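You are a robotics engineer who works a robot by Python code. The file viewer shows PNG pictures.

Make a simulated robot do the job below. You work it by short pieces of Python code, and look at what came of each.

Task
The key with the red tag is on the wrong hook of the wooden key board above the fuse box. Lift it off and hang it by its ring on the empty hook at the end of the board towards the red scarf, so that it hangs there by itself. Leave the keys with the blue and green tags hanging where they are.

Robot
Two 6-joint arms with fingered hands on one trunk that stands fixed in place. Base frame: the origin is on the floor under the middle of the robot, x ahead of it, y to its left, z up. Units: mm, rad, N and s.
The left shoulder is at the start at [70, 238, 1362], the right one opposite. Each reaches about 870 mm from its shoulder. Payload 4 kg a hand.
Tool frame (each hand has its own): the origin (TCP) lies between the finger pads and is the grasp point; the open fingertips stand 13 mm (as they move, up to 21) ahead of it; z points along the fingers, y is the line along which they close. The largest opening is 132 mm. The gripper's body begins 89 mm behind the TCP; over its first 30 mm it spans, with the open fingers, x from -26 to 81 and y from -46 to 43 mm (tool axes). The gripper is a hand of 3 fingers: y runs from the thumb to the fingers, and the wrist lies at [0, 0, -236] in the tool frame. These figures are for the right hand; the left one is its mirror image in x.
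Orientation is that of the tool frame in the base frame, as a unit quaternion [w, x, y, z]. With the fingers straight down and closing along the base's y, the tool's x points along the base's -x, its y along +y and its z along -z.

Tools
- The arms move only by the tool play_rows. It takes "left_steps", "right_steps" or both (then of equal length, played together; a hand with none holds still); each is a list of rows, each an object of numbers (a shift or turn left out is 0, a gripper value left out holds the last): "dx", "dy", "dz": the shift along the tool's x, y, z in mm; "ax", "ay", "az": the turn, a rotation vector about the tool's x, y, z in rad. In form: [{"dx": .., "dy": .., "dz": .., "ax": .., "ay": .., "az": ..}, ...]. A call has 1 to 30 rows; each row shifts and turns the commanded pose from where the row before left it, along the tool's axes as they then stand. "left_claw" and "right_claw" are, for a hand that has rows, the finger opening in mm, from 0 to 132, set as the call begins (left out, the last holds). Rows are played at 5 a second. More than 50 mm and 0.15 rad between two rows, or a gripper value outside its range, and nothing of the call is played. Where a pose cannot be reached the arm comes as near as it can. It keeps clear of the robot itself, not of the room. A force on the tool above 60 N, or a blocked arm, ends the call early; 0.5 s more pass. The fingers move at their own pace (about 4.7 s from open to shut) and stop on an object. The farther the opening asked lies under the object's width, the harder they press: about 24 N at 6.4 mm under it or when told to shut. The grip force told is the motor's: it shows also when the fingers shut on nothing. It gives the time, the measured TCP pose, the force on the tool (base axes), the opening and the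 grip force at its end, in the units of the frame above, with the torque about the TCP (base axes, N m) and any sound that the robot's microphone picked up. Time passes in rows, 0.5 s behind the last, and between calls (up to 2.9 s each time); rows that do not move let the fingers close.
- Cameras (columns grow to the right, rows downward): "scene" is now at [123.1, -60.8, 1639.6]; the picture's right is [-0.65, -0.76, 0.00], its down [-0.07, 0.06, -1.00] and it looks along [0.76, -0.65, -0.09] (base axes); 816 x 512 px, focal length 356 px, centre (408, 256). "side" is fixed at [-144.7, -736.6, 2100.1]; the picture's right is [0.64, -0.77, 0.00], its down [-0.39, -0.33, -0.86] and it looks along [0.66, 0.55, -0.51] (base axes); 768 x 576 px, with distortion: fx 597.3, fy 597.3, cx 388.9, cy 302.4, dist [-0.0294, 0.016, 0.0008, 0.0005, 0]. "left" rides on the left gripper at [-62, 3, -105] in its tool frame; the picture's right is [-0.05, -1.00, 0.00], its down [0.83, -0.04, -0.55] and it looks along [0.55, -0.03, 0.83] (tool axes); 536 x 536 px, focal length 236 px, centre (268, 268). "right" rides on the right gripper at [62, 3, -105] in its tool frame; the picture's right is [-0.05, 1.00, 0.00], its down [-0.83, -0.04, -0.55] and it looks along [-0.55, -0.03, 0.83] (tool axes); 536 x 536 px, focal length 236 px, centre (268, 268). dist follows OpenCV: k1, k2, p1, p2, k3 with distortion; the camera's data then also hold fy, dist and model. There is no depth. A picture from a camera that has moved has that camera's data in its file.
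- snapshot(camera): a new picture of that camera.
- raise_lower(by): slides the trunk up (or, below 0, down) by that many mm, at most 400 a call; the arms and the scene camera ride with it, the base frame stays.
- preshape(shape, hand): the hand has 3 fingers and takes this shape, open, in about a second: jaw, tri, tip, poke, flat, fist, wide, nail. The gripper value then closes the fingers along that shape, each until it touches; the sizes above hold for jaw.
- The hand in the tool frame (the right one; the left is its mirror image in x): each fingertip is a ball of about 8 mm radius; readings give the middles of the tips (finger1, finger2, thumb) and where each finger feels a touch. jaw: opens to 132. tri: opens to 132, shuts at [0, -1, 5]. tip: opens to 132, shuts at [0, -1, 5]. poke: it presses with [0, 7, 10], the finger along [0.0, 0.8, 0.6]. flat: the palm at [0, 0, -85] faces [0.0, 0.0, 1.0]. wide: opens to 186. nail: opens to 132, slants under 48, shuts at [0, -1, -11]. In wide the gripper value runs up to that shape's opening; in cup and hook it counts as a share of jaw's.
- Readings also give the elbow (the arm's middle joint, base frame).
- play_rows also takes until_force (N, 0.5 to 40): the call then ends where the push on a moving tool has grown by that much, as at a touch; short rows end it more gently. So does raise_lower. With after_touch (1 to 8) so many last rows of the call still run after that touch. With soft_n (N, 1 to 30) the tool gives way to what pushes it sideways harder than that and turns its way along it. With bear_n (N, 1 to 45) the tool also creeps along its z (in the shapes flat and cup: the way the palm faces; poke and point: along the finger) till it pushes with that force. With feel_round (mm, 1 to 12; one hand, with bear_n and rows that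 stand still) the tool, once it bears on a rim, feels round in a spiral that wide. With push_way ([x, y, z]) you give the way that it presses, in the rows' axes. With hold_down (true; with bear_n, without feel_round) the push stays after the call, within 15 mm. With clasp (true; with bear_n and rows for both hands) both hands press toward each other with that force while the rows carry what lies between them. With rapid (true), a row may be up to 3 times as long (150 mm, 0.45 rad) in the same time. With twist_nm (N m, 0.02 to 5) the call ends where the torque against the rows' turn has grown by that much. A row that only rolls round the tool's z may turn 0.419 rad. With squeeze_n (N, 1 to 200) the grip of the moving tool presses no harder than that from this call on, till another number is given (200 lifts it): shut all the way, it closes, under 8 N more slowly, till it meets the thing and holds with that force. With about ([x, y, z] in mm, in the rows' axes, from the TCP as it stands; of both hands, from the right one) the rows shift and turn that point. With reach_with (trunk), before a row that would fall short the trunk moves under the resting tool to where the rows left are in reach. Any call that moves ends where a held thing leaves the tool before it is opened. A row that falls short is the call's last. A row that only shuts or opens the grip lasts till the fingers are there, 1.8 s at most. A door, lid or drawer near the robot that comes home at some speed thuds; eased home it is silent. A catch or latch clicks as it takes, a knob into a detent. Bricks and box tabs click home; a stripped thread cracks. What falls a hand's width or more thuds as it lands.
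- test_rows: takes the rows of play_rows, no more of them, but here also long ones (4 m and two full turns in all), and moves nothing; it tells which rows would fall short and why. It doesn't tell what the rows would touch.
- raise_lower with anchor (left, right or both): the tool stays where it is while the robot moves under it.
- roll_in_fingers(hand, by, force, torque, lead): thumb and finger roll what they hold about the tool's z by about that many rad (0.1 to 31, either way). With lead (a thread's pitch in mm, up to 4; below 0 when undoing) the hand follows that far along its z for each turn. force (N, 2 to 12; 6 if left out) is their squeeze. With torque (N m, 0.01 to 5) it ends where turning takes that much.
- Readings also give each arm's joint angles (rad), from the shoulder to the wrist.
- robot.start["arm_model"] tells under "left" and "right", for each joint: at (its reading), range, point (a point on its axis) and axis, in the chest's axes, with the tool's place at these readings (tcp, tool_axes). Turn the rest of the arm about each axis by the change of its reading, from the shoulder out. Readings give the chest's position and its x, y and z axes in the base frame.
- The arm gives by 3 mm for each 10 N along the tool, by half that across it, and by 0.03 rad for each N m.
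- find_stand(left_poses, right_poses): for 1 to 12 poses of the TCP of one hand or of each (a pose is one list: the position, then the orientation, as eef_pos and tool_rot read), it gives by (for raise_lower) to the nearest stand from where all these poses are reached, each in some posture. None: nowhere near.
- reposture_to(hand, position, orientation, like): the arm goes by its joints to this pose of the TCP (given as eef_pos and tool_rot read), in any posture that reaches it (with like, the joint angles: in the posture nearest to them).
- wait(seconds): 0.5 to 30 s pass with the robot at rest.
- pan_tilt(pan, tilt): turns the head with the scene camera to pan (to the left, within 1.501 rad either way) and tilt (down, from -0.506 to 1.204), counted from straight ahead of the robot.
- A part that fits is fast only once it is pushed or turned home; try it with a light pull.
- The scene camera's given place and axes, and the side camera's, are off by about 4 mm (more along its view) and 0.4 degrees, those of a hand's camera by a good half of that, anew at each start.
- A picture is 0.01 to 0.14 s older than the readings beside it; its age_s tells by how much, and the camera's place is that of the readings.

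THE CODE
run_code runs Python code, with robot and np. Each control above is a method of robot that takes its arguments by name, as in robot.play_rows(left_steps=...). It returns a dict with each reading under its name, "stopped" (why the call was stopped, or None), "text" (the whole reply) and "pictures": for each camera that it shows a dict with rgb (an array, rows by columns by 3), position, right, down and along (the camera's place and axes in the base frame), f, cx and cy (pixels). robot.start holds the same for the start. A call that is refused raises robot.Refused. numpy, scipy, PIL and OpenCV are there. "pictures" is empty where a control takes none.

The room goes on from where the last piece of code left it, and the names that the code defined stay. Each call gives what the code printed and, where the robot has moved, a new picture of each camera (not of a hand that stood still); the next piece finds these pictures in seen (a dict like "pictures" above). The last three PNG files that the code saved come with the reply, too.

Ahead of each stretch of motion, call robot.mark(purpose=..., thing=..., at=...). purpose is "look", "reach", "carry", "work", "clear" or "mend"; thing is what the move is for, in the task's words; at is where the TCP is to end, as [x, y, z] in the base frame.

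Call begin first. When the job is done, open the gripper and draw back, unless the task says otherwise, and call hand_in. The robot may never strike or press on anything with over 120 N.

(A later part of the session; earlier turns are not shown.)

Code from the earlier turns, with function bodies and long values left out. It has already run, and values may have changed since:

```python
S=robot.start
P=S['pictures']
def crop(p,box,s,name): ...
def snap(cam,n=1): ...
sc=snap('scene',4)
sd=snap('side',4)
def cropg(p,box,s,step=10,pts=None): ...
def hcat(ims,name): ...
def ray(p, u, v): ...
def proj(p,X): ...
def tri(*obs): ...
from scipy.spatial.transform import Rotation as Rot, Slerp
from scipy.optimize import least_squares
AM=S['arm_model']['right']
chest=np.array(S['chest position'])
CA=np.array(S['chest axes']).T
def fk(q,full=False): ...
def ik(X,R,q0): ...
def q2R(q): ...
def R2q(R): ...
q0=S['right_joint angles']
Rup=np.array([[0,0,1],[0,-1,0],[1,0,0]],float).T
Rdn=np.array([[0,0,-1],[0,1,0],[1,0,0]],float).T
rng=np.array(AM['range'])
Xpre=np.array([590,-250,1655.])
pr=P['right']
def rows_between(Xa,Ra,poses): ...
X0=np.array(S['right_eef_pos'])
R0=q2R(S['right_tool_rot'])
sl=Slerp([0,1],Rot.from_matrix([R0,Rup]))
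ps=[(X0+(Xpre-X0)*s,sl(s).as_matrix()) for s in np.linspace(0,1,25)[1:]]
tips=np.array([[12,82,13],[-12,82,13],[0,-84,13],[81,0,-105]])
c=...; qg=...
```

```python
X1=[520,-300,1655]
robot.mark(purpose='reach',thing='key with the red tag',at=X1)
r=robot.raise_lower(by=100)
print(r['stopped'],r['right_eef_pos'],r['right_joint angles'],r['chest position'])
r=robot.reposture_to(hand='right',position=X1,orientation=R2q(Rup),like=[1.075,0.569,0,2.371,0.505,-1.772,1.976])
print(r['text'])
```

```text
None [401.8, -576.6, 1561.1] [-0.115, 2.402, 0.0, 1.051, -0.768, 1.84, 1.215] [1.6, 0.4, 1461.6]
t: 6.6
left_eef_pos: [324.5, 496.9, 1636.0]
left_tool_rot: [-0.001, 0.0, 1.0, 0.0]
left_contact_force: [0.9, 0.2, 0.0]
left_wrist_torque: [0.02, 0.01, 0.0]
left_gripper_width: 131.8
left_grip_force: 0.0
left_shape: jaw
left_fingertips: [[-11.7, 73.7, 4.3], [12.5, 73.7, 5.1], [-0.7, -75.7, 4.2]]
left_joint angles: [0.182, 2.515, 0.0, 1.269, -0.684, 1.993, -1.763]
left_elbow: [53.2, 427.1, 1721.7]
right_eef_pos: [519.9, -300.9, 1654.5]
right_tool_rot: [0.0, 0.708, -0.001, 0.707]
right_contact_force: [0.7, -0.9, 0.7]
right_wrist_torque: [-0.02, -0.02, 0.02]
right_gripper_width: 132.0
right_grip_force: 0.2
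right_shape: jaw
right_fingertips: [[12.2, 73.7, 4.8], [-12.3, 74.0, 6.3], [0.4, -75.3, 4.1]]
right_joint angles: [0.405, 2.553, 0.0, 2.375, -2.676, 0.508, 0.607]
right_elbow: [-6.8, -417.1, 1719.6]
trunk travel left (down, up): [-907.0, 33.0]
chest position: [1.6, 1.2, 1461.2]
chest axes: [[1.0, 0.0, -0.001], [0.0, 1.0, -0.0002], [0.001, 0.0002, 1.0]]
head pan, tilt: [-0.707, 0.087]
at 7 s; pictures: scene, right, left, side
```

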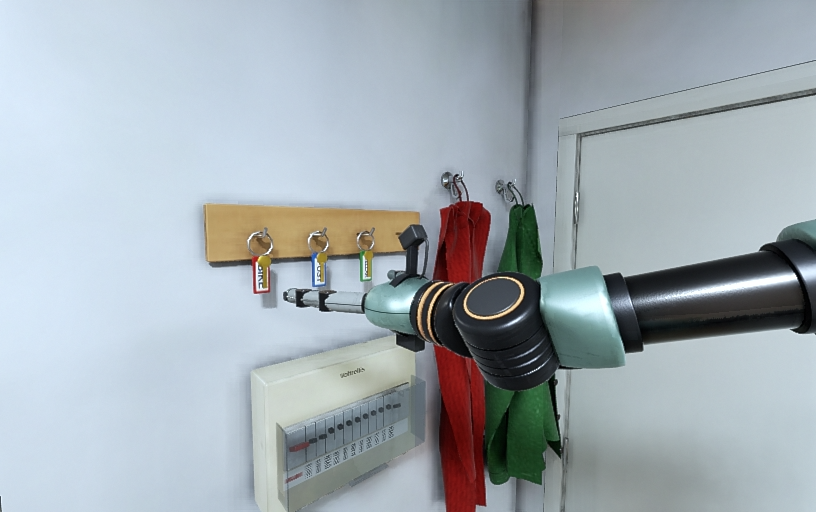

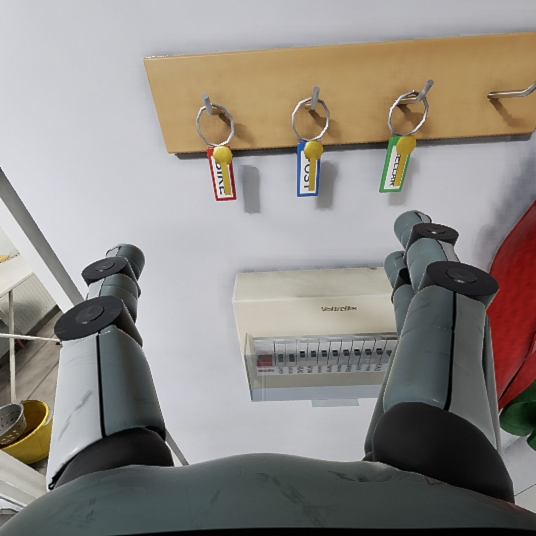

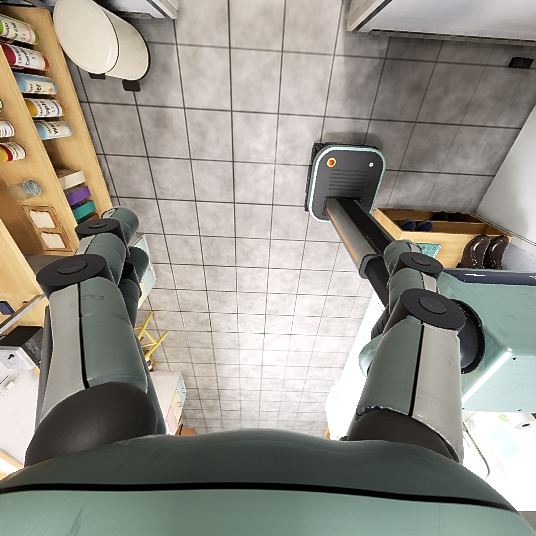

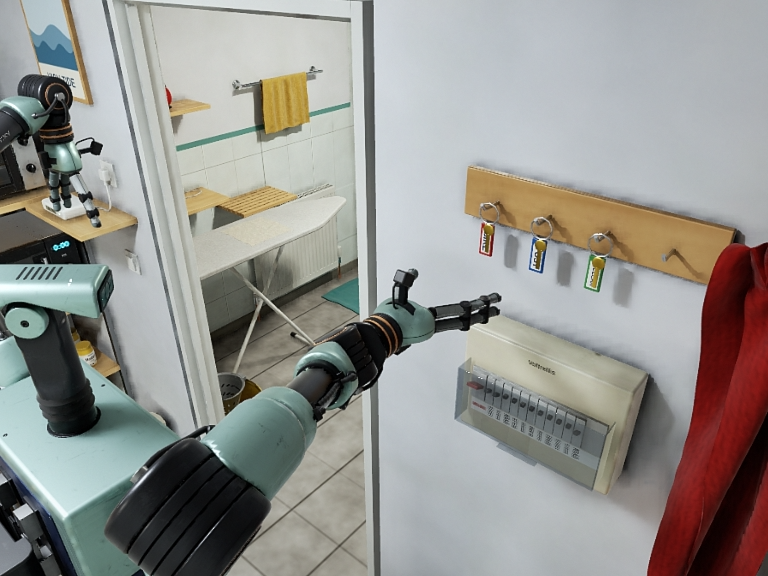

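```python
chest=np.array(r['chest position']);CA=np.array(r['chest axes']).T
q1=np.array(r['right_joint angles']);Xc=np.array(r['right_eef_pos']);Rc=q2R(r['right_tool_rot'])
print(fk(q1))
h1=snap('right',3);sc2=snap('scene',3)
def jpath(qa,qb,verbose=False):
    Xa=fk(qa)[0];Xb=fk(qb)[0];mx=[];dev=[];zs=[]
    for i,s in enumerate(np.linspace(0,1,41)):
        q=qa*(1-s)+qb*s;X,R,p=fk(q,True);T=X+tips@R.T;mx.append(T[T[:,0].argmax()])
        d=Xb-Xa;t=np.clip((X-Xa)@d/(d@d+1e-9),0,1);dev.append(np.linalg.norm(X-Xa-t*d));zs.append(X[2])
        if verbose and i%4==0: print(round(s,2),X.round(),R[:,2].round(2),p[5].round(),p[3].round())
    mx=np.array(mx);return mx[mx[:,0].argmax()].round(),round(max(dev)),round(min(Xa[2],Xb[2])-min(zs))
def Ryp(yaw,pitch=0): return Rot.from_euler('ZY',[yaw,-pitch]).as_matrix()@Rup
for Xe in ([520,-300,1655],[540,-300,1655],[560,-290,1655],[580,-270,1655],[600,-250,1655],[600,-300,1655],[700,-250,1652]):
  for yaw in (0,.15,.3):
    qg,c=ik(np.array(Xe,float),Ryp(yaw),[1.1,0.2,0,2.1,0.2,-1.75,1.7])
    qf=qg.copy();qf[4]-=np.pi;qf[5]*=-1;qf[6]-=np.pi
    print(Xe,yaw,qg.round(2),jpath(q1,qg),'| flipped',qf[4].round(2),jpath(q1,qf))
```

```text
(array([ 516.91 , -299.373, 1655.688]), array([[-0.001,  0.   ,  1.   ],
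       [ 0.   , -1.   ,  0.   ],
       [ 1.   ,  0.   ,  0.001]]))
[520, -300, 1655] 0 [ 1.08  0.58  0.    2.37  0.52 -1.77  1.99] (array([ 543., -298., 1691.]), 297, 23) | flipped -2.62 (array([ 541., -283., 1675.]), 126, 0)
[520, -300, 1655] 0.15 [ 1.    0.91  0.    2.33  0.85 -1.45  2.13] (array([ 545., -379., 1667.]), 249, 26) | flipped -2.29 (array([ 545., -379., 1643.]), 102, 0)
[520, -300, 1655] 0.3 [ 0.88  1.22  0.    2.26  1.13 -1.07  2.15] (array([ 557., -374., 1667.]), 186, 31) | flipped -2.01 (array([ 557., -374., 1643.]), 75, 0)
[540, -300, 1655] 0 [ 1.07  0.52  0.    2.32  0.46 -1.73  1.92] (array([ 563., -275., 1676.]), 293, 21) | flipped -2.69 (array([ 558., -267., 1667.]), 133, 0)
[540, -300, 1655] 0.15 [ 1.01  0.79  0.    2.28  0.78 -1.48  2.04] (array([ 565., -379., 1667.]), 255, 23) | flipped -2.36 (array([ 565., -379., 1643.]), 113, 0)
[540, -300, 1655] 0.3 [ 0.93  1.03  0.    2.21  1.06 -1.19  2.04] (array([ 577., -374., 1667.]), 211, 25) | flipped -2.08 (array([ 577., -374., 1643.]), 96, 0)
[560, -290, 1655] 0 [ 1.07  0.39  0.    2.27  0.35 -1.72  1.82] (array([ 583., -272., 1673.]), 294, 18) | flipped -2.8 (array([ 578., -265., 1667.]), 141, 0)
[560, -290, 1655] 0.15 [ 1.03  0.63  0.    2.23  0.67 -1.54  1.94] (array([ 585., -369., 1667.]), 266, 19) | flipped -2.47 (array([ 585., -369., 1643.]), 126, 0)
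[560, -290, 1655] 0.3 [ 0.98  0.83  0.    2.17  0.95 -1.31  1.95] (array([ 597., -364., 1667.]), 234, 20) | flipped -2.19 (array([ 597., -364., 1643.]), 113, 0)
[580, -270, 1655] 0 [ 1.08  0.22  0.    2.22  0.2  -1.71  1.71] (array([ 604., -260., 1668.]), 292, 15) | flipped -2.94 (array([ 599., -255., 1666.]), 149, 0)
[580, -270, 1655] 0.15 [ 1.06  0.44  0.    2.19  0.53 -1.59  1.83] (array([ 605., -349., 1667.]), 274, 16) | flipped -2.61 (array([ 605., -349., 1643.]), 137, 0)
[580, -270, 1655] 0.3 [ 1.03  0.63  0.    2.13  0.81 -1.41  1.86] (array([ 617., -344., 1667.]), 252, 16) | flipped -2.33 (array([ 617., -344., 1643.]), 127, 0)
[600, -250, 1655] 0 [ 1.08  0.08  0.    2.16  0.07 -1.67  1.62] (array([ 626., -246., 1664.]), 286, 13) | flipped -3.07 (array([ 620., -245., 1665.]), 156, 0)
[600, -250, 1655] 0.15 [ 1.07  0.28  0.    2.14  0.4  -1.6   1.73] (array([ 625., -329., 1667.]), 276, 13) | flipped -2.74 (array([ 625., -329., 1643.]), 146, 1)
[600, -250, 1655] 0.3 [ 1.05  0.46  0.    2.09  0.69 -1.47  1.77] (array([ 637., -324., 1667.]), 261, 13) | flipped -2.45 (array([ 637., -324., 1643.]), 139, 1)
[600, -300, 1655] 0 [ 1.06  0.37  0.    2.14  0.32 -1.6   1.77] (array([ 620., -286., 1670.]), 285, 13) | flipped -2.82 (array([ 614., -250., 1661.]), 160, 0)
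[600, -300, 1655] 0.15 [ 1.04  0.56  0.    2.1   0.62 -1.46  1.83] (array([ 625., -379., 1667.]), 267, 13) | flipped -2.52 (array([ 625., -379., 1643.]), 149, 0)
[600, -300, 1655] 0.3 [ 1.01  0.71  0.    2.04  0.89 -1.31  1.81] (array([ 637., -374., 1667.]), 251, 13) | flipped -2.25 (array([ 637., -374., 1643.]), 143, 0)
[700, -250, 1652] 0 [ 1.12  0.05  0.    1.82  0.05 -1.37  1.58] (array([ 720., -259., 1656.]), 277, 0) | flipped -3.09 (array([ 714., -194., 1654.]), 213, 1)
[700, -250, 1652] 0.15 [ 1.12  0.18  0.    1.8   0.32 -1.34  1.58] (array([ 725., -329., 1664.]), 282, 0) | flipped -2.82 (array([ 725., -329., 1640.]), 209, 1)
[700, -250, 1652] 0.3 [ 1.13  0.29  0.    1.74  0.58 -1.29  1.54] (array([ 737., -324., 1664.]), 288, 0) | flipped -2.56 (array([ 737., -324., 1640.]), 210, 2)
at 7 s; pictures: none, as the robot has not moved
```

```python
hcat([cropg(h1,(185,88,250,208),8,pts=[proj(h1,X) for X in ([677.2,-250.1,1732.8],[704.8,-249.9,1709],[702.8,-237,1629.9],[702,-262.2,1630.2])]),cropg(h1,(370,75,445,200),8)],'a.png')
hcat([cropg(h1,(476,70,536,120),10,pts=[proj(h1,X) for X in ([733.2,-550,1720.8],[690,-549.8,1720])]),cropg(sc2,(238,220,288,300),10)],'b.png')
qg,c=ik(np.array([590,-267,1654.]),Ryp(.15),[1.07,.28,0,2.14,-2.74,1.6,-1.4]);print(qg,jpath(q1,qg,True))
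```

```text
0.0 [ 517. -299. 1656.] [1. 0. 0.] [ 281. -300. 1656.] [  -8. -414. 1719.]
0.1 [ 511. -329. 1691.] [ 0.99 -0.03  0.13] [ 277. -322. 1660.] [  -5. -467. 1674.]
0.2 [ 506. -361. 1713.] [ 0.97 -0.08  0.22] [ 276. -342. 1660.] [  10. -509. 1622.]
0.3 [ 503. -391. 1723.] [ 0.95 -0.14  0.28] [ 279. -359. 1657.] [  34. -539. 1566.]
0.4 [ 506. -415. 1721.] [ 0.94 -0.19  0.29] [ 285. -370. 1652.] [  69. -554. 1511.]
0.5 [ 516. -429. 1711.] [ 0.94 -0.22  0.27] [ 295. -376. 1646.] [ 112. -555. 1460.]
0.6 [ 531. -429. 1695.] [ 0.95 -0.23  0.23] [ 307. -375. 1641.] [ 160. -542. 1416.]
0.7 [ 550. -413. 1679.] [ 0.97 -0.19  0.17] [ 321. -368. 1639.] [ 210. -514. 1381.]
0.8 [ 569. -380. 1665.] [ 0.99 -0.11  0.11] [ 335. -353. 1639.] [ 260. -474. 1357.]
0.9 [ 584. -330. 1656.] [1.   0.   0.05] [ 348. -331. 1644.] [ 305. -422. 1344.]
1.0 [ 590. -267. 1654.] [0.99 0.15 0.  ] [ 356. -302. 1654.] [ 341. -362. 1343.]
[ 1.057  0.404  0.     2.164 -2.646  1.578 -1.345] (array([ 615., -346., 1666.]), 141, 0)
at 7 s; pictures: a.png, b.png
```

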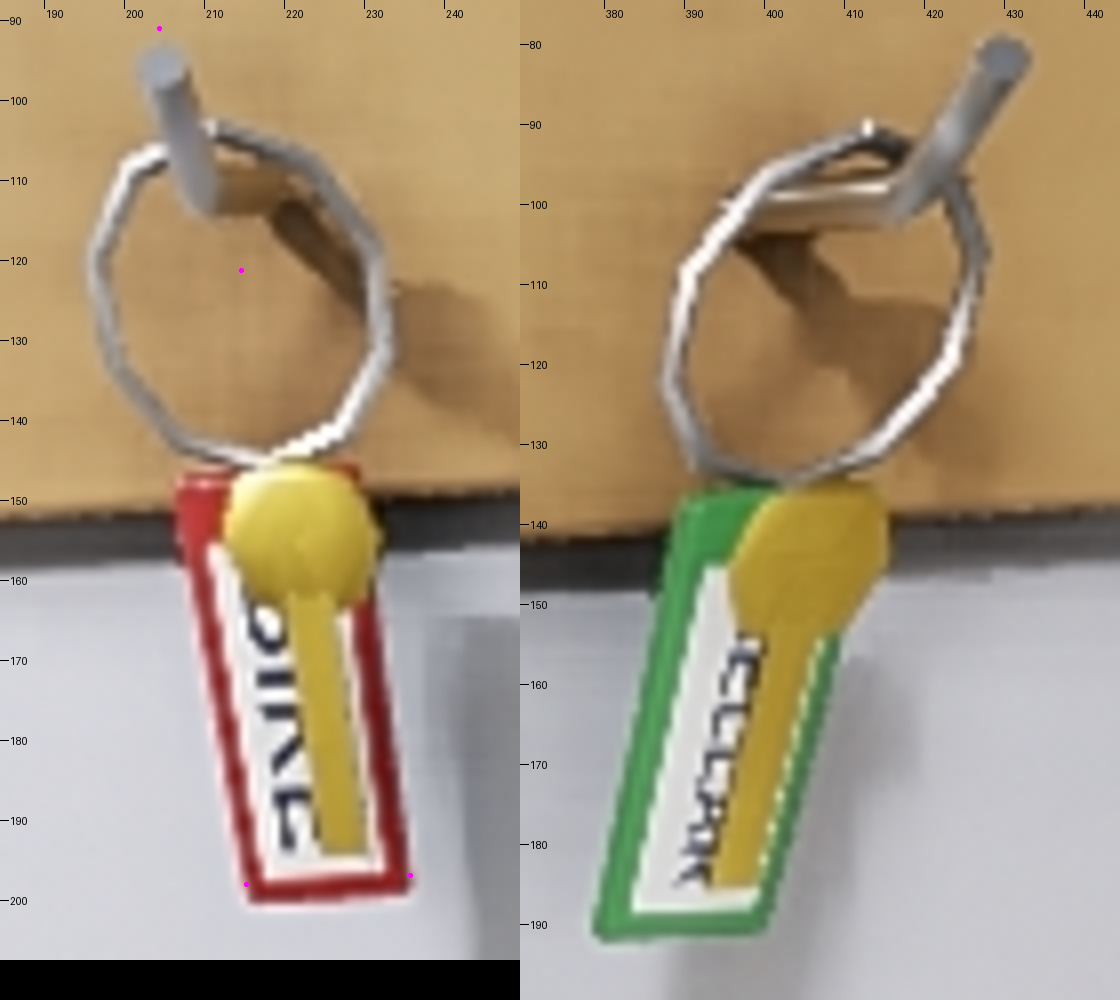

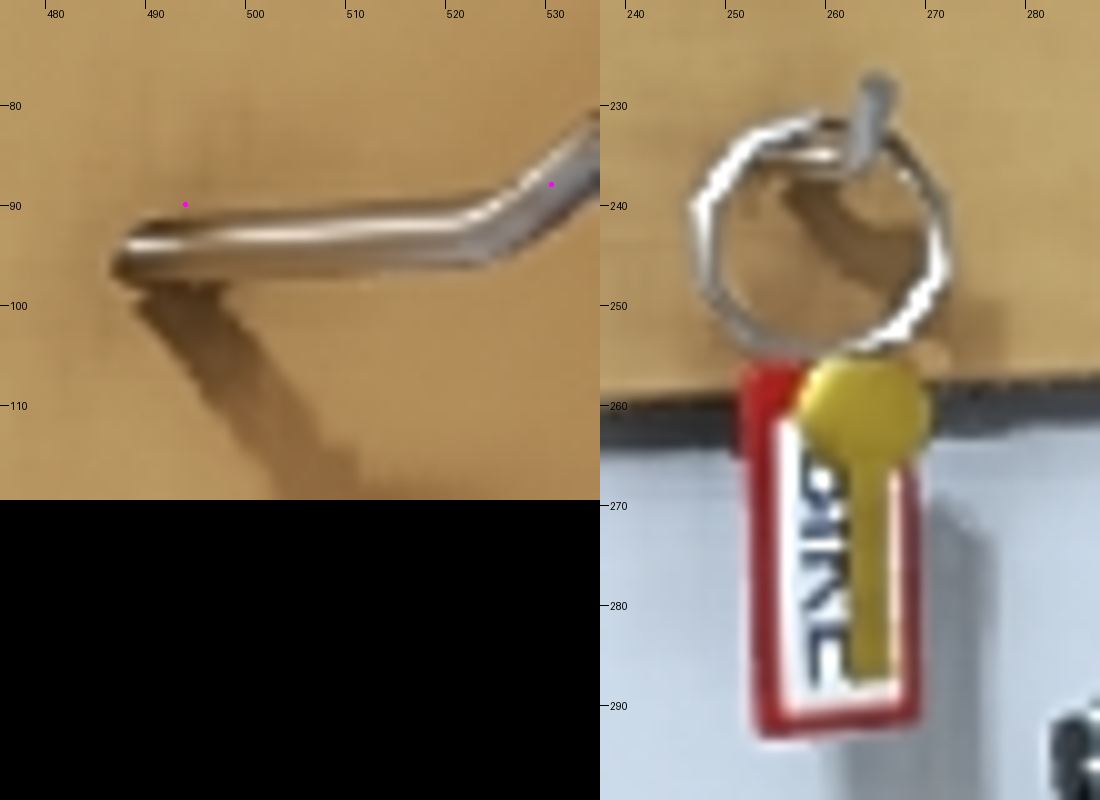

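```python
X2=[590,-267,1652]
robot.mark(purpose='reach',thing='key with the red tag',at=X2)
def show(r):
    print('stopped',r['stopped']);print('\n'.join(l for l in r['text'].split('\n') if not l.startswith('left_') and not l.startswith('chest ax') and not l.startswith('head')))
try:
    r=robot.reposture_to(hand='right',position=X2,orientation=R2q(Ryp(.15)),like=[float(x) for x in qg]);show(r)
except robot.Refused as e: print('refused',e)
```

```text
refused it found no way there; nothing moved
at 7 s; pictures: scene, side
```

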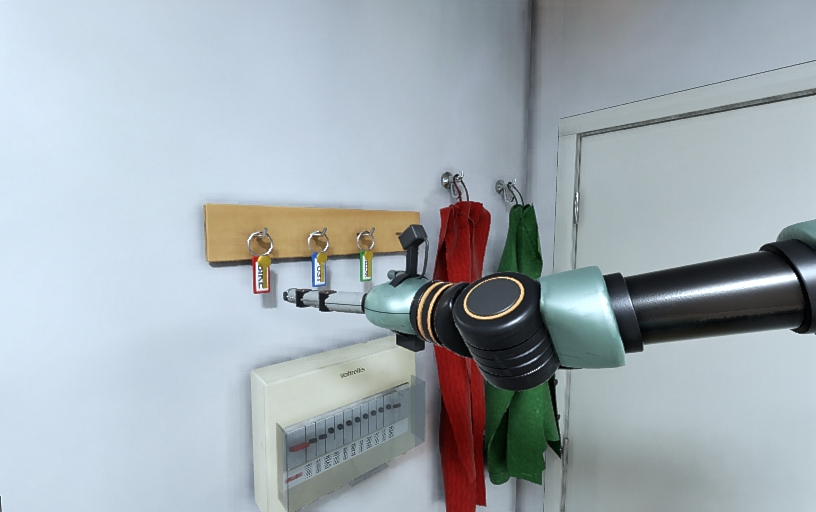

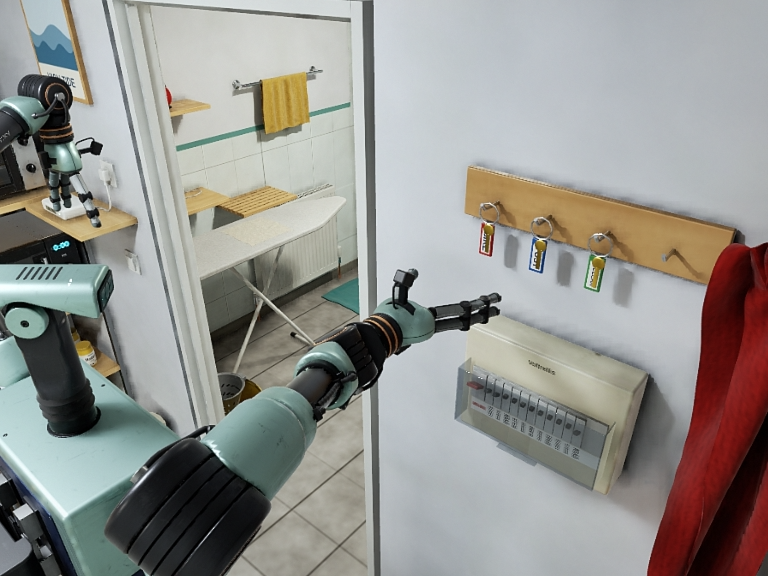

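```python
off=Xc-fk(q1)[0]
def jrows(qa,qb,n,extra=()):
    ps=[]
    for s in np.linspace(0,1,n+1)[1:]:
        X,R=fk(qa*(1-s)+qb*s);ps.append((X+off,R))
    return ps+list(extra)
Xg=np.array([706,-250,1650.])
for n in (12,19,28):
    ps=jrows(q1,qg,n,[(Xg,Ryp(.15))])
    t=robot.test_rows(right_steps=rows_between(Xc,Rc,ps));print(n,t['text'])
print(t.keys())
t=robot.test_rows(right_steps=rows_between(Xc,Rc,[(np.array(X2),Ryp(.15))]));print(t['text'])
```

```text
12 every row is in reach
right fingertips at the last pose, as now bent (base frame): [[722.0, -321.0, 1662.0], [722.0, -321.0, 1638.0], [698.0, -174.0, 1650.0]]
19 every row is in reach
right fingertips at the last pose, as now bent (base frame): [[722.0, -322.0, 1663.0], [722.0, -322.0, 1639.0], [698.0, -175.0, 1650.0]]
28 every row is in reach
right fingertips at the last pose, as now bent (base frame): [[722.0, -321.0, 1662.0], [722.0, -321.0, 1638.0], [698.0, -174.0, 1650.0]]
dict_keys(['stopped', 'text', 'every row is in reach', 'right fingertips at the last pose, as now bent (base frame)', 'pictures'])
right hand would fall short: row 1 (row 1: joint 2 at its end (1 is at the shoulder); short by 68.0 mm and 0.122 rad; another posture of the arm reaches the last pose; with reach_with the robot looks for a place from which the rows are in reach)
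right fingertips at the last pose, as now bent (base frame): [[606.0, -339.0, 1665.0], [606.0, -339.0, 1641.0], [582.0, -192.0, 1652.0]]
at 7 s; pictures: scene, side
```

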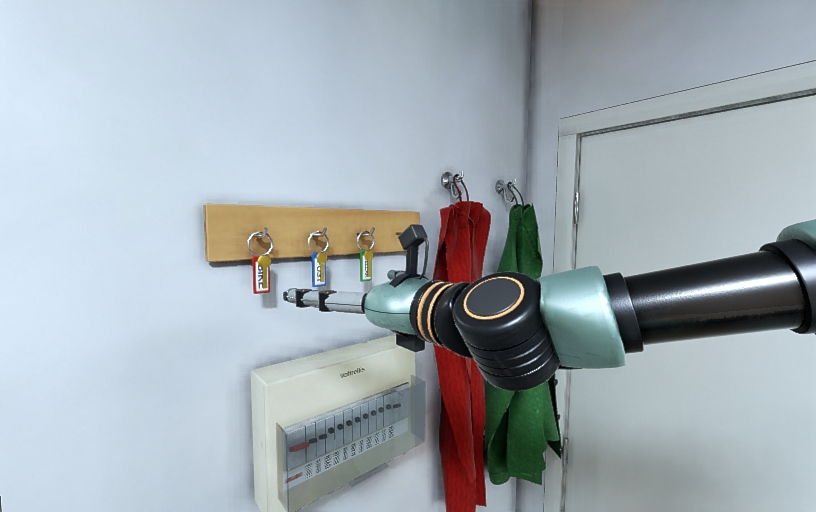

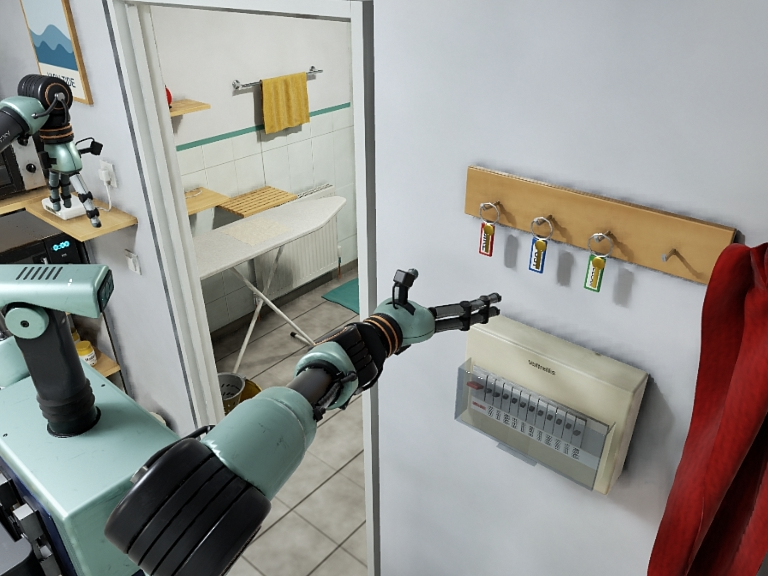

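```python
Xpre=np.array([640,-259.5,1650.]);YAW=.145
qg,c=ik(Xpre-off,Ryp(YAW),qg);print(qg)
def arc(n):
    ps=[];q=q1.copy();qs=[]
    for u in np.linspace(0,1,n+1)[1:]:
        s=.5*u+.5*(3*u*u-2*u**3)
        qq=q1*(1-s)+qg*s
        X,R,p=fk(qq,True);W=X-236*R[:,2]+off
        Rt=Ryp(YAW*np.sin(s*np.pi/2));ps.append((W+236*Rt[:,2],Rt))
        qq[4:]=q[4:];q,c=ik(ps[-1][0]-off,Rt,qq);qs.append(q)
    return ps,qs
ps,qs=arc(20)
for (X,R),q in zip(ps,qs): print(X.round(),q.round(2))
for yaw in (.145,.135,.125,.11):
    ex=[(Xg,Ryp(yaw)),(Xg+[0,0,15],Ryp(yaw)),(Xg+[-55,0,25],Ryp(yaw)),(Xg+[-55,-300,25],Ryp(yaw)),(Xg+[0,-300,10],Ryp(yaw)),(Xg+[-90,-300,0],Ryp(yaw))]
    print(yaw,robot.test_rows(right_steps=rows_between(Xc,Rc,ps+ex))['text'])
```

```text
[ 1.068  0.272  0.     2.025 -2.759  1.492 -1.462]
[ 519. -307. 1657.] [ 0.42  2.49  0.    2.36 -2.61  0.51  0.49]
[ 518. -314. 1660.] [ 0.45  2.41  0.    2.35 -2.53  0.51  0.34]
[ 518. -323. 1662.] [ 0.47  2.31  0.    2.34 -2.44  0.52  0.18]
[ 518. -332. 1663.] [ 0.51  2.21  0.    2.32 -2.35  0.55 -0.  ]
[ 519. -341. 1663.] [ 0.54  2.09  0.    2.3  -2.27  0.59 -0.18]
[ 521. -350. 1662.] [ 0.58  1.96  0.    2.28 -2.2   0.64 -0.35]
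[ 525. -358. 1659.] [ 0.61  1.83  0.    2.26 -2.15  0.7  -0.5 ]
[ 531. -365. 1655.] [ 0.65  1.7   0.    2.24 -2.13  0.77 -0.64]
[ 539. -369. 1650.] [ 0.68  1.59  0.    2.22 -2.13  0.82 -0.73]
[ 549. -371. 1646.] [ 0.74  1.41  0.    2.2  -2.14  0.94 -0.86]
[ 560. -369. 1641.] [ 0.78  1.27  0.    2.18 -2.18  1.02 -0.96]
[ 572. -364. 1637.] [ 0.82  1.13  0.    2.16 -2.22  1.1  -1.04]
[ 584. -356. 1634.] [ 0.86  0.99  0.    2.14 -2.28  1.18 -1.12]
[ 597. -345. 1633.] [ 0.9   0.86  0.    2.12 -2.35  1.25 -1.19]
[ 608. -331. 1633.] [ 0.93  0.74  0.    2.1  -2.42  1.31 -1.25]
[ 618. -317. 1635.] [ 0.97  0.62  0.    2.08 -2.5   1.36 -1.31]
[ 626. -301. 1638.] [ 1.    0.51  0.    2.06 -2.57  1.41 -1.36]
[ 632. -286. 1642.] [ 1.03  0.42  0.    2.05 -2.64  1.44 -1.4 ]
[ 637. -272. 1646.] [ 1.05  0.34  0.    2.04 -2.71  1.47 -1.43]
[ 640. -260. 1650.] [ 1.07  0.27  0.    2.03 -2.76  1.49 -1.46]
0.145 every row is in reach
right fingertips at the last pose, as now bent (base frame): [[633.0, -622.0, 1663.0], [633.0, -622.0, 1639.0], [610.0, -474.0, 1651.0]]
0.135 every row is in reach
right fingertips at the last pose, as now bent (base frame): [[632.0, -622.0, 1663.0], [632.0, -622.0, 1639.0], [610.0, -474.0, 1651.0]]
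0.125 every row is in reach
right fingertips at the last pose, as now bent (base frame): [[631.0, -622.0, 1663.0], [631.0, -622.0, 1639.0], [611.0, -474.0, 1651.0]]
0.11 right hand would fall short: row 22 (row 22: joint 4 at its end (1 is at the shoulder); short by 16.0 mm and 0.017 rad; another posture of the arm reaches the last pose; with reach_with the robot looks for a place from which the rows are in reach)
right fingertips at the last pose, as now bent (base frame): [[630.0, -622.0, 1663.0], [630.0, -622.0, 1639.0], [612.0, -474.0, 1651.0]]
at 7 s; pictures: scene, side
```

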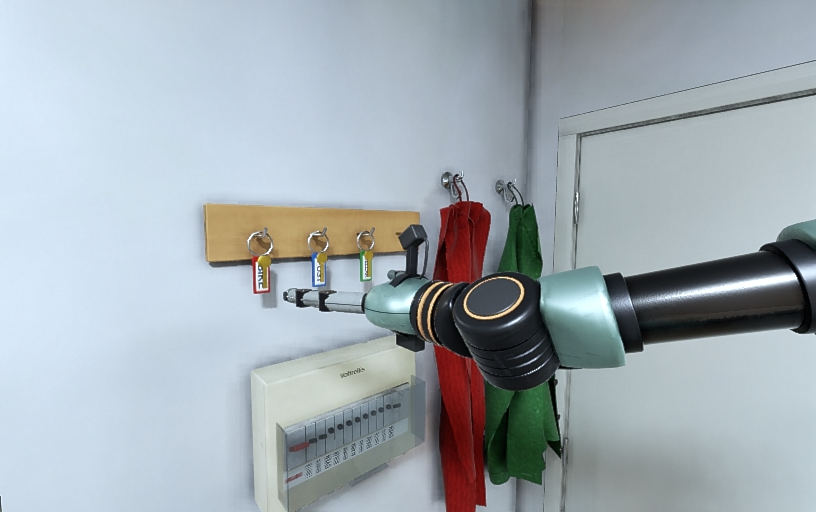

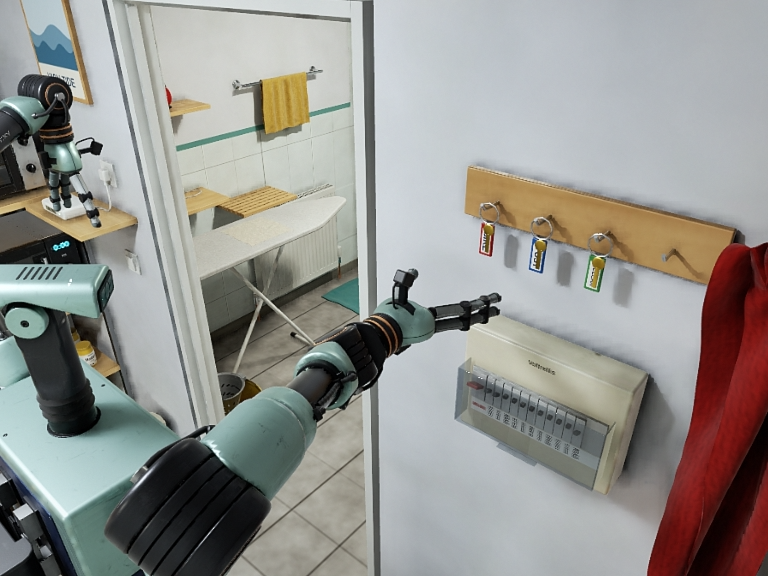

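```python
robot.mark(purpose='reach',thing='key with the red tag',at=[float(x) for x in Xpre])
r=robot.play_rows(right_steps=rows_between(Xc,Rc,ps),right_claw=46);show(r)
Xcmd,Rcmd=ps[-1]
```

```text
stopped None
t: 9.9
right_eef_pos: [590.1, -348.0, 1635.3]
right_tool_rot: [-0.045, 0.705, 0.047, 0.706]
right_contact_force: [0.2, 0.6, 0.5]
right_wrist_torque: [0.02, 0.01, 0.0]
right_gripper_width: 46.5
right_grip_force: 0.1
right_shape: jaw
right_fingertips: [[12.0, 30.7, 4.8], [-11.3, 31.8, 5.3], [-0.3, -32.1, 3.3]]
right_joint angles: [0.216, 2.217, 0.0, 2.124, -2.869, 0.33, 0.41]
right_elbow: [58.7, -492.3, 1657.7]
right hand out of reach, approached as far as the arm can: row 14 (row 14: joint 4 at its end (1 is at the shoulder); short by 9.0 mm and 0.0 rad)
right joints allow a turn about the tool's z of: [2.618, -3.316]
trunk travel left (down, up): [-907.0, 33.0]
chest position: [2.6, 0.8, 1460.7]
at 10 s; pictures: scene, right, side
```

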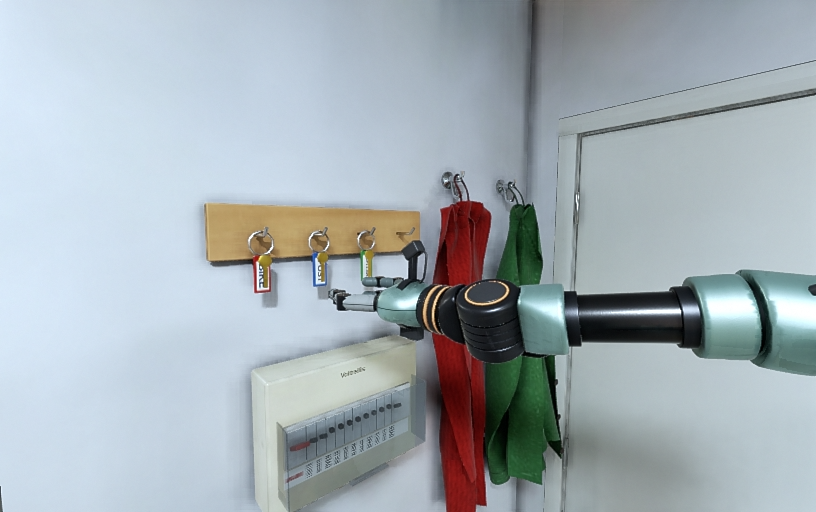

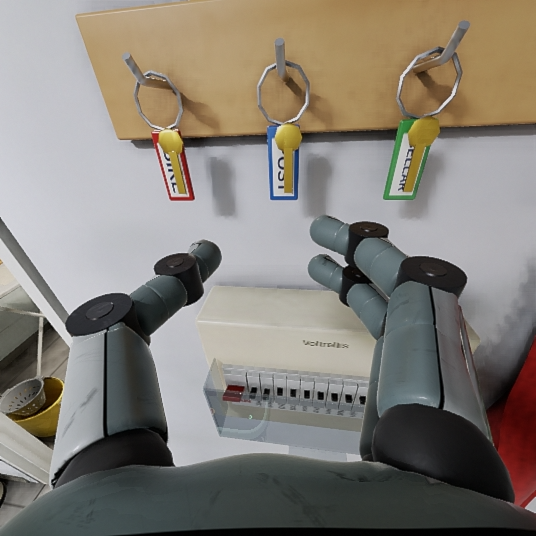

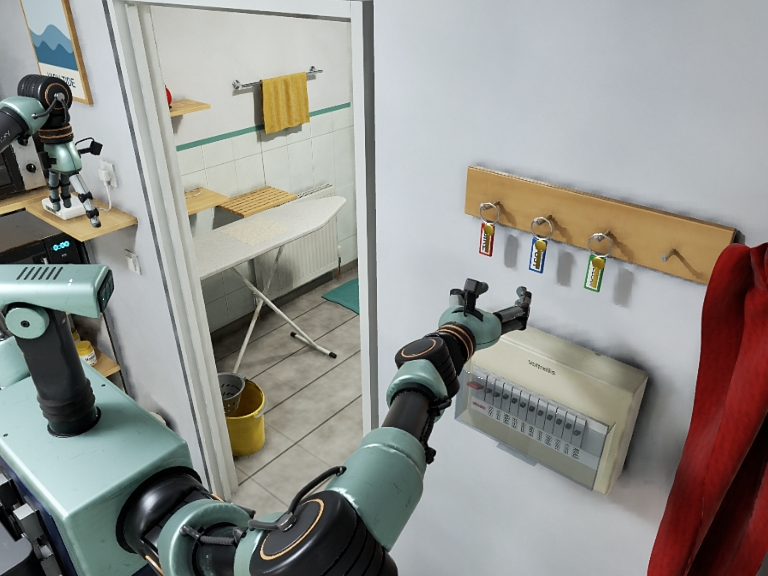

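```python
chest=np.array(r['chest position']);CA=np.array(r['chest axes']).T
q2_=np.array(r['right_joint angles']);Xc=np.array(r['right_eef_pos']);Rc=q2R(r['right_tool_rot'])
off=Xc-fk(q2_)[0];print(off)
h2=snap('right',3)
def plen(qa,qb):
    P_=np.array([fk(qa*(1-s)+qb*s)[0] for s in np.linspace(0,1,15)]);return np.linalg.norm(np.diff(P_,axis=0),axis=1).sum()
res=[]
for x in (560,600,630):
 for y in (-250,-280,-320):
  for z in (1650,1700):
   for yaw in (0,.15,.3,.45):
    for pit in (0,.3):
        Xe=np.array([x,y,z],float)
        qq,c=ik(Xe-off,Ryp(yaw,pit),[1.0,0.5,0,2.1,0.5,-1.5,1.7])
        if c>1e-8 or qq[1]>1.25 or qq[3]>2.45: continue
        qf=qq.copy();qf[4]-=np.pi;qf[5]*=-1;qf[6]-=np.pi
        for nm,q in (('U',qq),('F',qf)):
            if q[4]<-2.85: continue
            j=jpath(q2_,q);res.append((nm,round(plen(q2_,q)+np.linalg.norm(Xe-[650,-250,1650])),j[1],j[2],j[0][0],(x,y,z),yaw,pit,q.round(2)))
for nm in 'UF':
    for a in sorted([a for a in res if a[0]==nm],key=lambda a:a[1])[:8]: print(a)
    print()
    for a in sorted([a for a in res if a[0]==nm],key=lambda a:a[2])[:6]: print(a)
    print()
```

```text
[ 1.76   1.048 -0.219]
('U', 399, 78, 26, np.float64(612.0), (560, -280, 1650), 0.45, 0.3, array([ 0.61,  1.14,  0.  ,  2.21,  0.93, -0.52,  2.13]))
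('U', 420, 102, 17, np.float64(648.0), (600, -320, 1650), 0.45, 0.3, array([ 0.67,  1.03,  0.  ,  2.01,  1.2 , -0.53,  1.74]))
('U', 468, 121, 17, np.float64(638.0), (600, -320, 1650), 0.3, 0.3, array([ 0.69,  0.96,  0.  ,  2.11,  0.81, -0.67,  2.  ]))
('U', 472, 90, 11, np.float64(612.0), (560, -320, 1700), 0.45, 0.3, array([ 0.77,  1.18,  0.  ,  2.06,  1.23, -0.57,  1.89]))
('U', 474, 124, 15, np.float64(648.0), (600, -280, 1650), 0.45, 0.3, array([ 0.74,  0.83,  0.  ,  2.08,  1.  , -0.71,  1.79]))
('U', 495, 136, 9, np.float64(678.0), (630, -320, 1650), 0.45, 0.3, array([ 0.77,  0.85,  0.  ,  1.91,  1.2 , -0.65,  1.57]))
('U', 500, 119, 22, np.float64(612.0), (560, -250, 1650), 0.45, 0.3, array([ 0.7 ,  0.89,  0.  ,  2.25,  0.86, -0.75,  2.01]))
('U', 508, 119, 23, np.float64(612.0), (560, -280, 1650), 0.3, 0.3, array([ 0.67,  0.97,  0.  ,  2.29,  0.66, -0.79,  2.19]))

('U', 399, 78, 26, np.float64(612.0), (560, -280, 1650), 0.45, 0.3, array([ 0.61,  1.14,  0.  ,  2.21,  0.93, -0.52,  2.13]))
('U', 472, 90, 11, np.float64(612.0), (560, -320, 1700), 0.45, 0.3, array([ 0.77,  1.18,  0.  ,  2.06,  1.23, -0.57,  1.89]))
('U', 420, 102, 17, np.float64(648.0), (600, -320, 1650), 0.45, 0.3, array([ 0.67,  1.03,  0.  ,  2.01,  1.2 , -0.53,  1.74]))
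('U', 521, 113, 25, np.float64(612.0), (560, -320, 1650), 0.15, 0.3, array([ 0.62,  1.12,  0.  ,  2.3 ,  0.49, -0.81,  2.4 ]))
('U', 547, 114, 10, np.float64(612.0), (560, -320, 1700), 0.3, 0.3, array([ 0.81,  1.08,  0.  ,  2.15,  0.89, -0.77,  2.1 ]))
('U', 500, 119, 22, np.float64(612.0), (560, -250, 1650), 0.45, 0.3, array([ 0.7 ,  0.89,  0.  ,  2.25,  0.86, -0.75,  2.01]))

('F', 198, 30, 0, np.float64(612.0), (560, -320, 1650), 0.15, 0.3, array([ 0.62,  1.12,  0.  ,  2.3 , -2.65,  0.81, -0.74]))
('F', 201, 18, 0, np.float64(612.0), (560, -280, 1650), 0.45, 0.3, array([ 0.61,  1.14,  0.  ,  2.21, -2.22,  0.52, -1.02]))
('F', 216, 27, 0, np.float64(612.0), (560, -280, 1650), 0.3, 0.3, array([ 0.67,  0.97,  0.  ,  2.29, -2.48,  0.79, -0.95]))
('F', 218, 49, 0, np.float64(638.0), (600, -320, 1650), 0.3, 0.3, array([ 0.69,  0.96,  0.  ,  2.11, -2.34,  0.67, -1.14]))
('F', 222, 50, 0, np.float64(648.0), (600, -320, 1650), 0.45, 0.3, array([ 0.67,  1.03,  0.  ,  2.01, -1.94,  0.53, -1.41]))
('F', 232, 57, 0, np.float64(626.0), (600, -320, 1650), 0.15, 0.3, array([ 0.73,  0.8 ,  0.  ,  2.18, -2.61,  0.88, -1.09]))
('F', 233, 48, 0, np.float64(612.0), (560, -320, 1650), 0, 0.3, array([ 0.72,  0.79,  0.  ,  2.35, -2.81,  1.11, -0.98]))
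('F', 238, 52, 0, np.float64(638.0), (600, -280, 1650), 0.3, 0.3, array([ 0.76,  0.72,  0.  ,  2.16, -2.45,  0.86, -1.22]))

('F', 201, 18, 0, np.float64(612.0), (560, -280, 1650), 0.45, 0.3, array([ 0.61,  1.14,  0.  ,  2.21, -2.22,  0.52, -1.02]))
('F', 245, 27, 3, np.float64(612.0), (560, -250, 1650), 0.45, 0.3, array([ 0.7 ,  0.89,  0.  ,  2.25, -2.28,  0.75, -1.13]))
('F', 216, 27, 0, np.float64(612.0), (560, -280, 1650), 0.3, 0.3, array([ 0.67,  0.97,  0.  ,  2.29, -2.48,  0.79, -0.95]))
('F', 198, 30, 0, np.float64(612.0), (560, -320, 1650), 0.15, 0.3, array([ 0.62,  1.12,  0.  ,  2.3 , -2.65,  0.81, -0.74]))
('F', 259, 34, 2, np.float64(612.0), (560, -250, 1650), 0.3, 0.3, array([ 0.75,  0.7 ,  0.  ,  2.32, -2.54,  0.99, -1.12]))
('F', 240, 39, 0, np.float64(612.0), (560, -280, 1650), 0.15, 0.3, array([ 0.74,  0.71,  0.  ,  2.35, -2.69,  1.07, -1.06]))
at 10 s; pictures: none, as the robot has not moved
```

```python
X3=[600,-280,1650]
robot.mark(purpose='reach',thing='key with the red tag',at=X3)
try:
    r=robot.reposture_to(hand='right',position=X3,orientation=R2q(Ryp(.45,.3)),like=[0.74,0.83,0,2.08,1.0,-0.71,1.79]);show(r)
except robot.Refused as e: print('refused',e)
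```

```text
stopped None
t: 18.1
right_eef_pos: [600.6, -281.4, 1650.9]
right_tool_rot: [-0.181, 0.579, 0.135, 0.783]
right_contact_force: [-0.6, 0.7, 0.0]
right_wrist_torque: [-0.01, -0.02, -0.03]
right_gripper_width: 46.5
right_grip_force: 0.1
right_shape: jaw
right_fingertips: [[12.0, 30.7, 4.8], [-11.3, 31.8, 5.3], [-0.3, -32.1, 3.3]]
right_joint angles: [-0.033, 2.316, 0.0, 2.079, 2.14, 0.668, 1.663]
right_elbow: [107.0, -473.8, 1677.0]
trunk travel left (down, up): [-907.0, 33.0]
chest position: [1.9, 0.2, 1461.9]
at 18 s; pictures: scene, right, side
```

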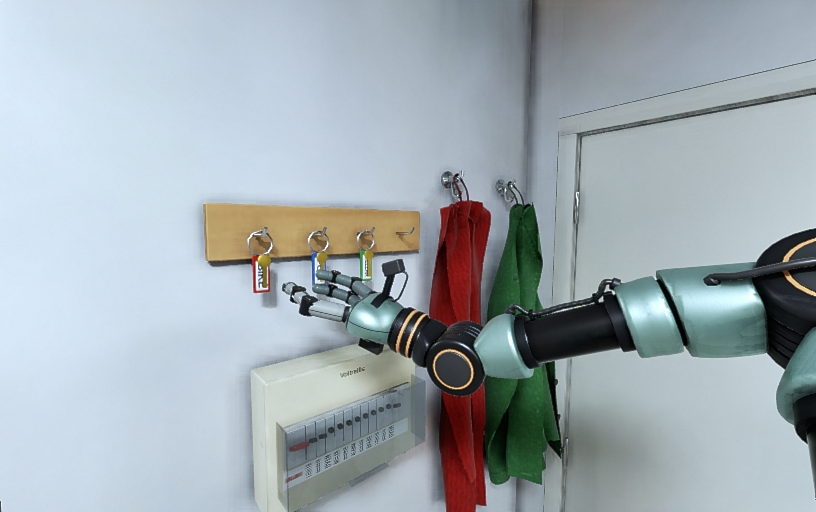

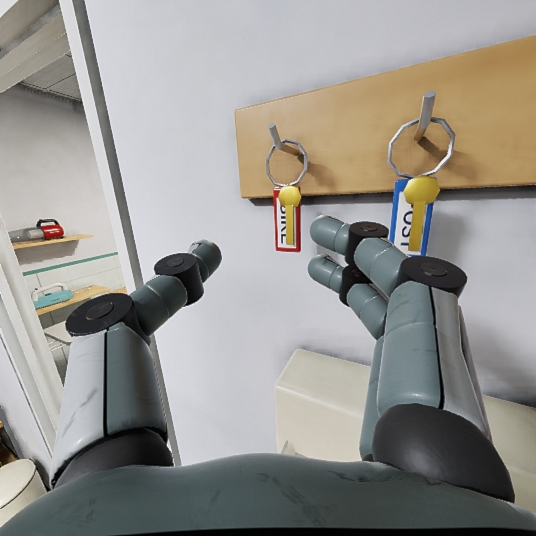

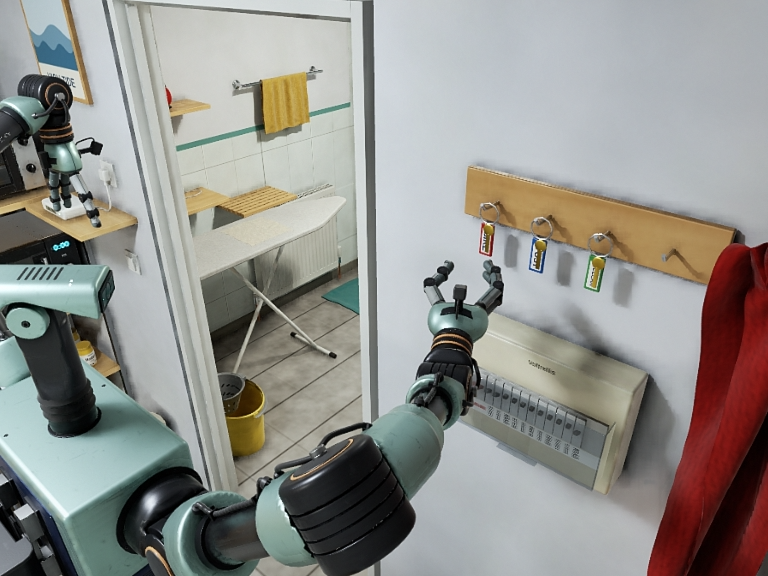

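```python
chest=np.array(r['chest position']);CA=np.array(r['chest axes']).T
q3=np.array(r['right_joint angles']);Xc=np.array(r['right_eef_pos']);Rc=q2R(r['right_tool_rot'])
off=Xc-fk(q3)[0];print(off)
h3=snap('right',3)
for Xe,yaw,pit in (((640,-250,1650),0,0),((620,-250,1650),0,0),((600,-250,1650),0,0),((600,-260,1650),.15,0),((600,-260,1650),.15,.2),((600,-270,1650),0,.2)):
    qq,c=ik(np.array(Xe)-off,Ryp(yaw,pit),[1.0,0.3,0,2.1,0.3,-1.5,1.7])
    print(Xe,yaw,pit,qq.round(2),jpath(q3,qq,Xe[0]==620))
```

```text
[ 3.572 -1.511 -1.283]
(640, -250, 1650) 0 0 [ 1.07  0.06  0.    2.05  0.05 -1.56  1.6 ] (array([ 667., -385., 1635.]), 67, 42)
0.0 [ 597. -280. 1652.] [0.86 0.42 0.29] [ 394. -379. 1583.] [ 107. -473. 1679.]
0.1 [ 581. -293. 1643.] [0.85 0.47 0.26] [ 381. -404. 1582.] [  88. -515. 1624.]
0.2 [ 571. -303. 1630.] [0.84 0.5  0.23] [ 373. -420. 1576.] [  82. -544. 1559.]
0.3 [ 570. -310. 1617.] [0.85 0.49 0.2 ] [ 371. -426. 1568.] [  92. -557. 1492.]
0.4 [ 578. -314. 1607.] [0.87 0.46 0.19] [ 373. -423. 1562.] [ 117. -554. 1429.]
0.5 [ 592. -316. 1604.] [0.9  0.4  0.19] [ 380. -411. 1559.] [ 155. -535. 1374.]
0.6 [ 608. -316. 1608.] [0.93 0.32 0.19] [ 389. -390. 1563.] [ 202. -501. 1332.]
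0.7 [ 623. -310. 1617.] [0.96 0.22 0.18] [ 396. -362. 1574.] [ 252. -453. 1307.]
0.8 [ 631. -299. 1630.] [0.98 0.12 0.15] [ 399. -327. 1594.] [ 299. -395. 1301.]
0.9 [ 630. -279. 1642.] [0.99 0.04 0.09] [ 394. -289. 1620.] [ 339. -328. 1311.]
1.0 [ 616. -248. 1651.] [1. 0. 0.] [ 380. -249. 1651.] [ 365. -257. 1335.]
(620, -250, 1650) 0 0 [ 1.07  0.06  0.    2.12  0.05 -1.62  1.6 ] (array([ 653., -383., 1635.]), 61, 47)
(600, -250, 1650) 0 0 [ 1.07  0.07  0.    2.18  0.06 -1.68  1.61] (array([ 647., -347., 1645.]), 61, 52)
(600, -260, 1650) 0.15 0 [ 1.05  0.34  0.    2.16  0.44 -1.58  1.76] (array([ 647., -347., 1645.]), 58, 45)
(600, -260, 1650) 0.15 0.2 [ 0.89  0.38  0.    2.23  0.39 -1.28  1.8 ] (array([ 647., -347., 1645.]), 61, 52)
(600, -270, 1650) 0 0.2 [ 0.9   0.22  0.    2.25  0.14 -1.37  1.71] (array([ 647., -347., 1645.]), 65, 58)
at 18 s; pictures: none, as the robot has not moved
```

```python
for Xe in ((635,-250,1658),(620,-250,1680),(590,-250,1690)):
    qq,c=ik(np.array(Xe)-off,Rup,[1.0,0.3,0,2.1,0.3,-1.5,1.7]);print(Xe,qq,jpath(q3,qq))
    robot.mark(purpose='reach',thing='key with the red tag',at=list(Xe))
    try:
        r=robot.reposture_to(hand='right',position=list(Xe),orientation=R2q(Rup),like=[float(x) for x in qq]);show(r);break
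    except robot.Refused as e: print('refused',e)
```

```text
(635, -250, 1658) [ 1.099  0.057  0.     2.054  0.051 -1.581  1.597] (array([ 664., -390., 1641.]), 64, 39)
refused it found no way there; nothing moved
(620, -250, 1680) [ 1.168  0.057  0.     2.056  0.053 -1.653  1.598] (array([ 655., -396., 1658.]), 59, 29)
refused it found no way there; nothing moved
(590, -250, 1690) [ 1.205  0.063  0.     2.124  0.06  -1.758  1.605] (array([ 647., -347., 1645.]), 52, 30)
refused it found no way there; nothing moved
at 18 s; pictures: scene, side
```

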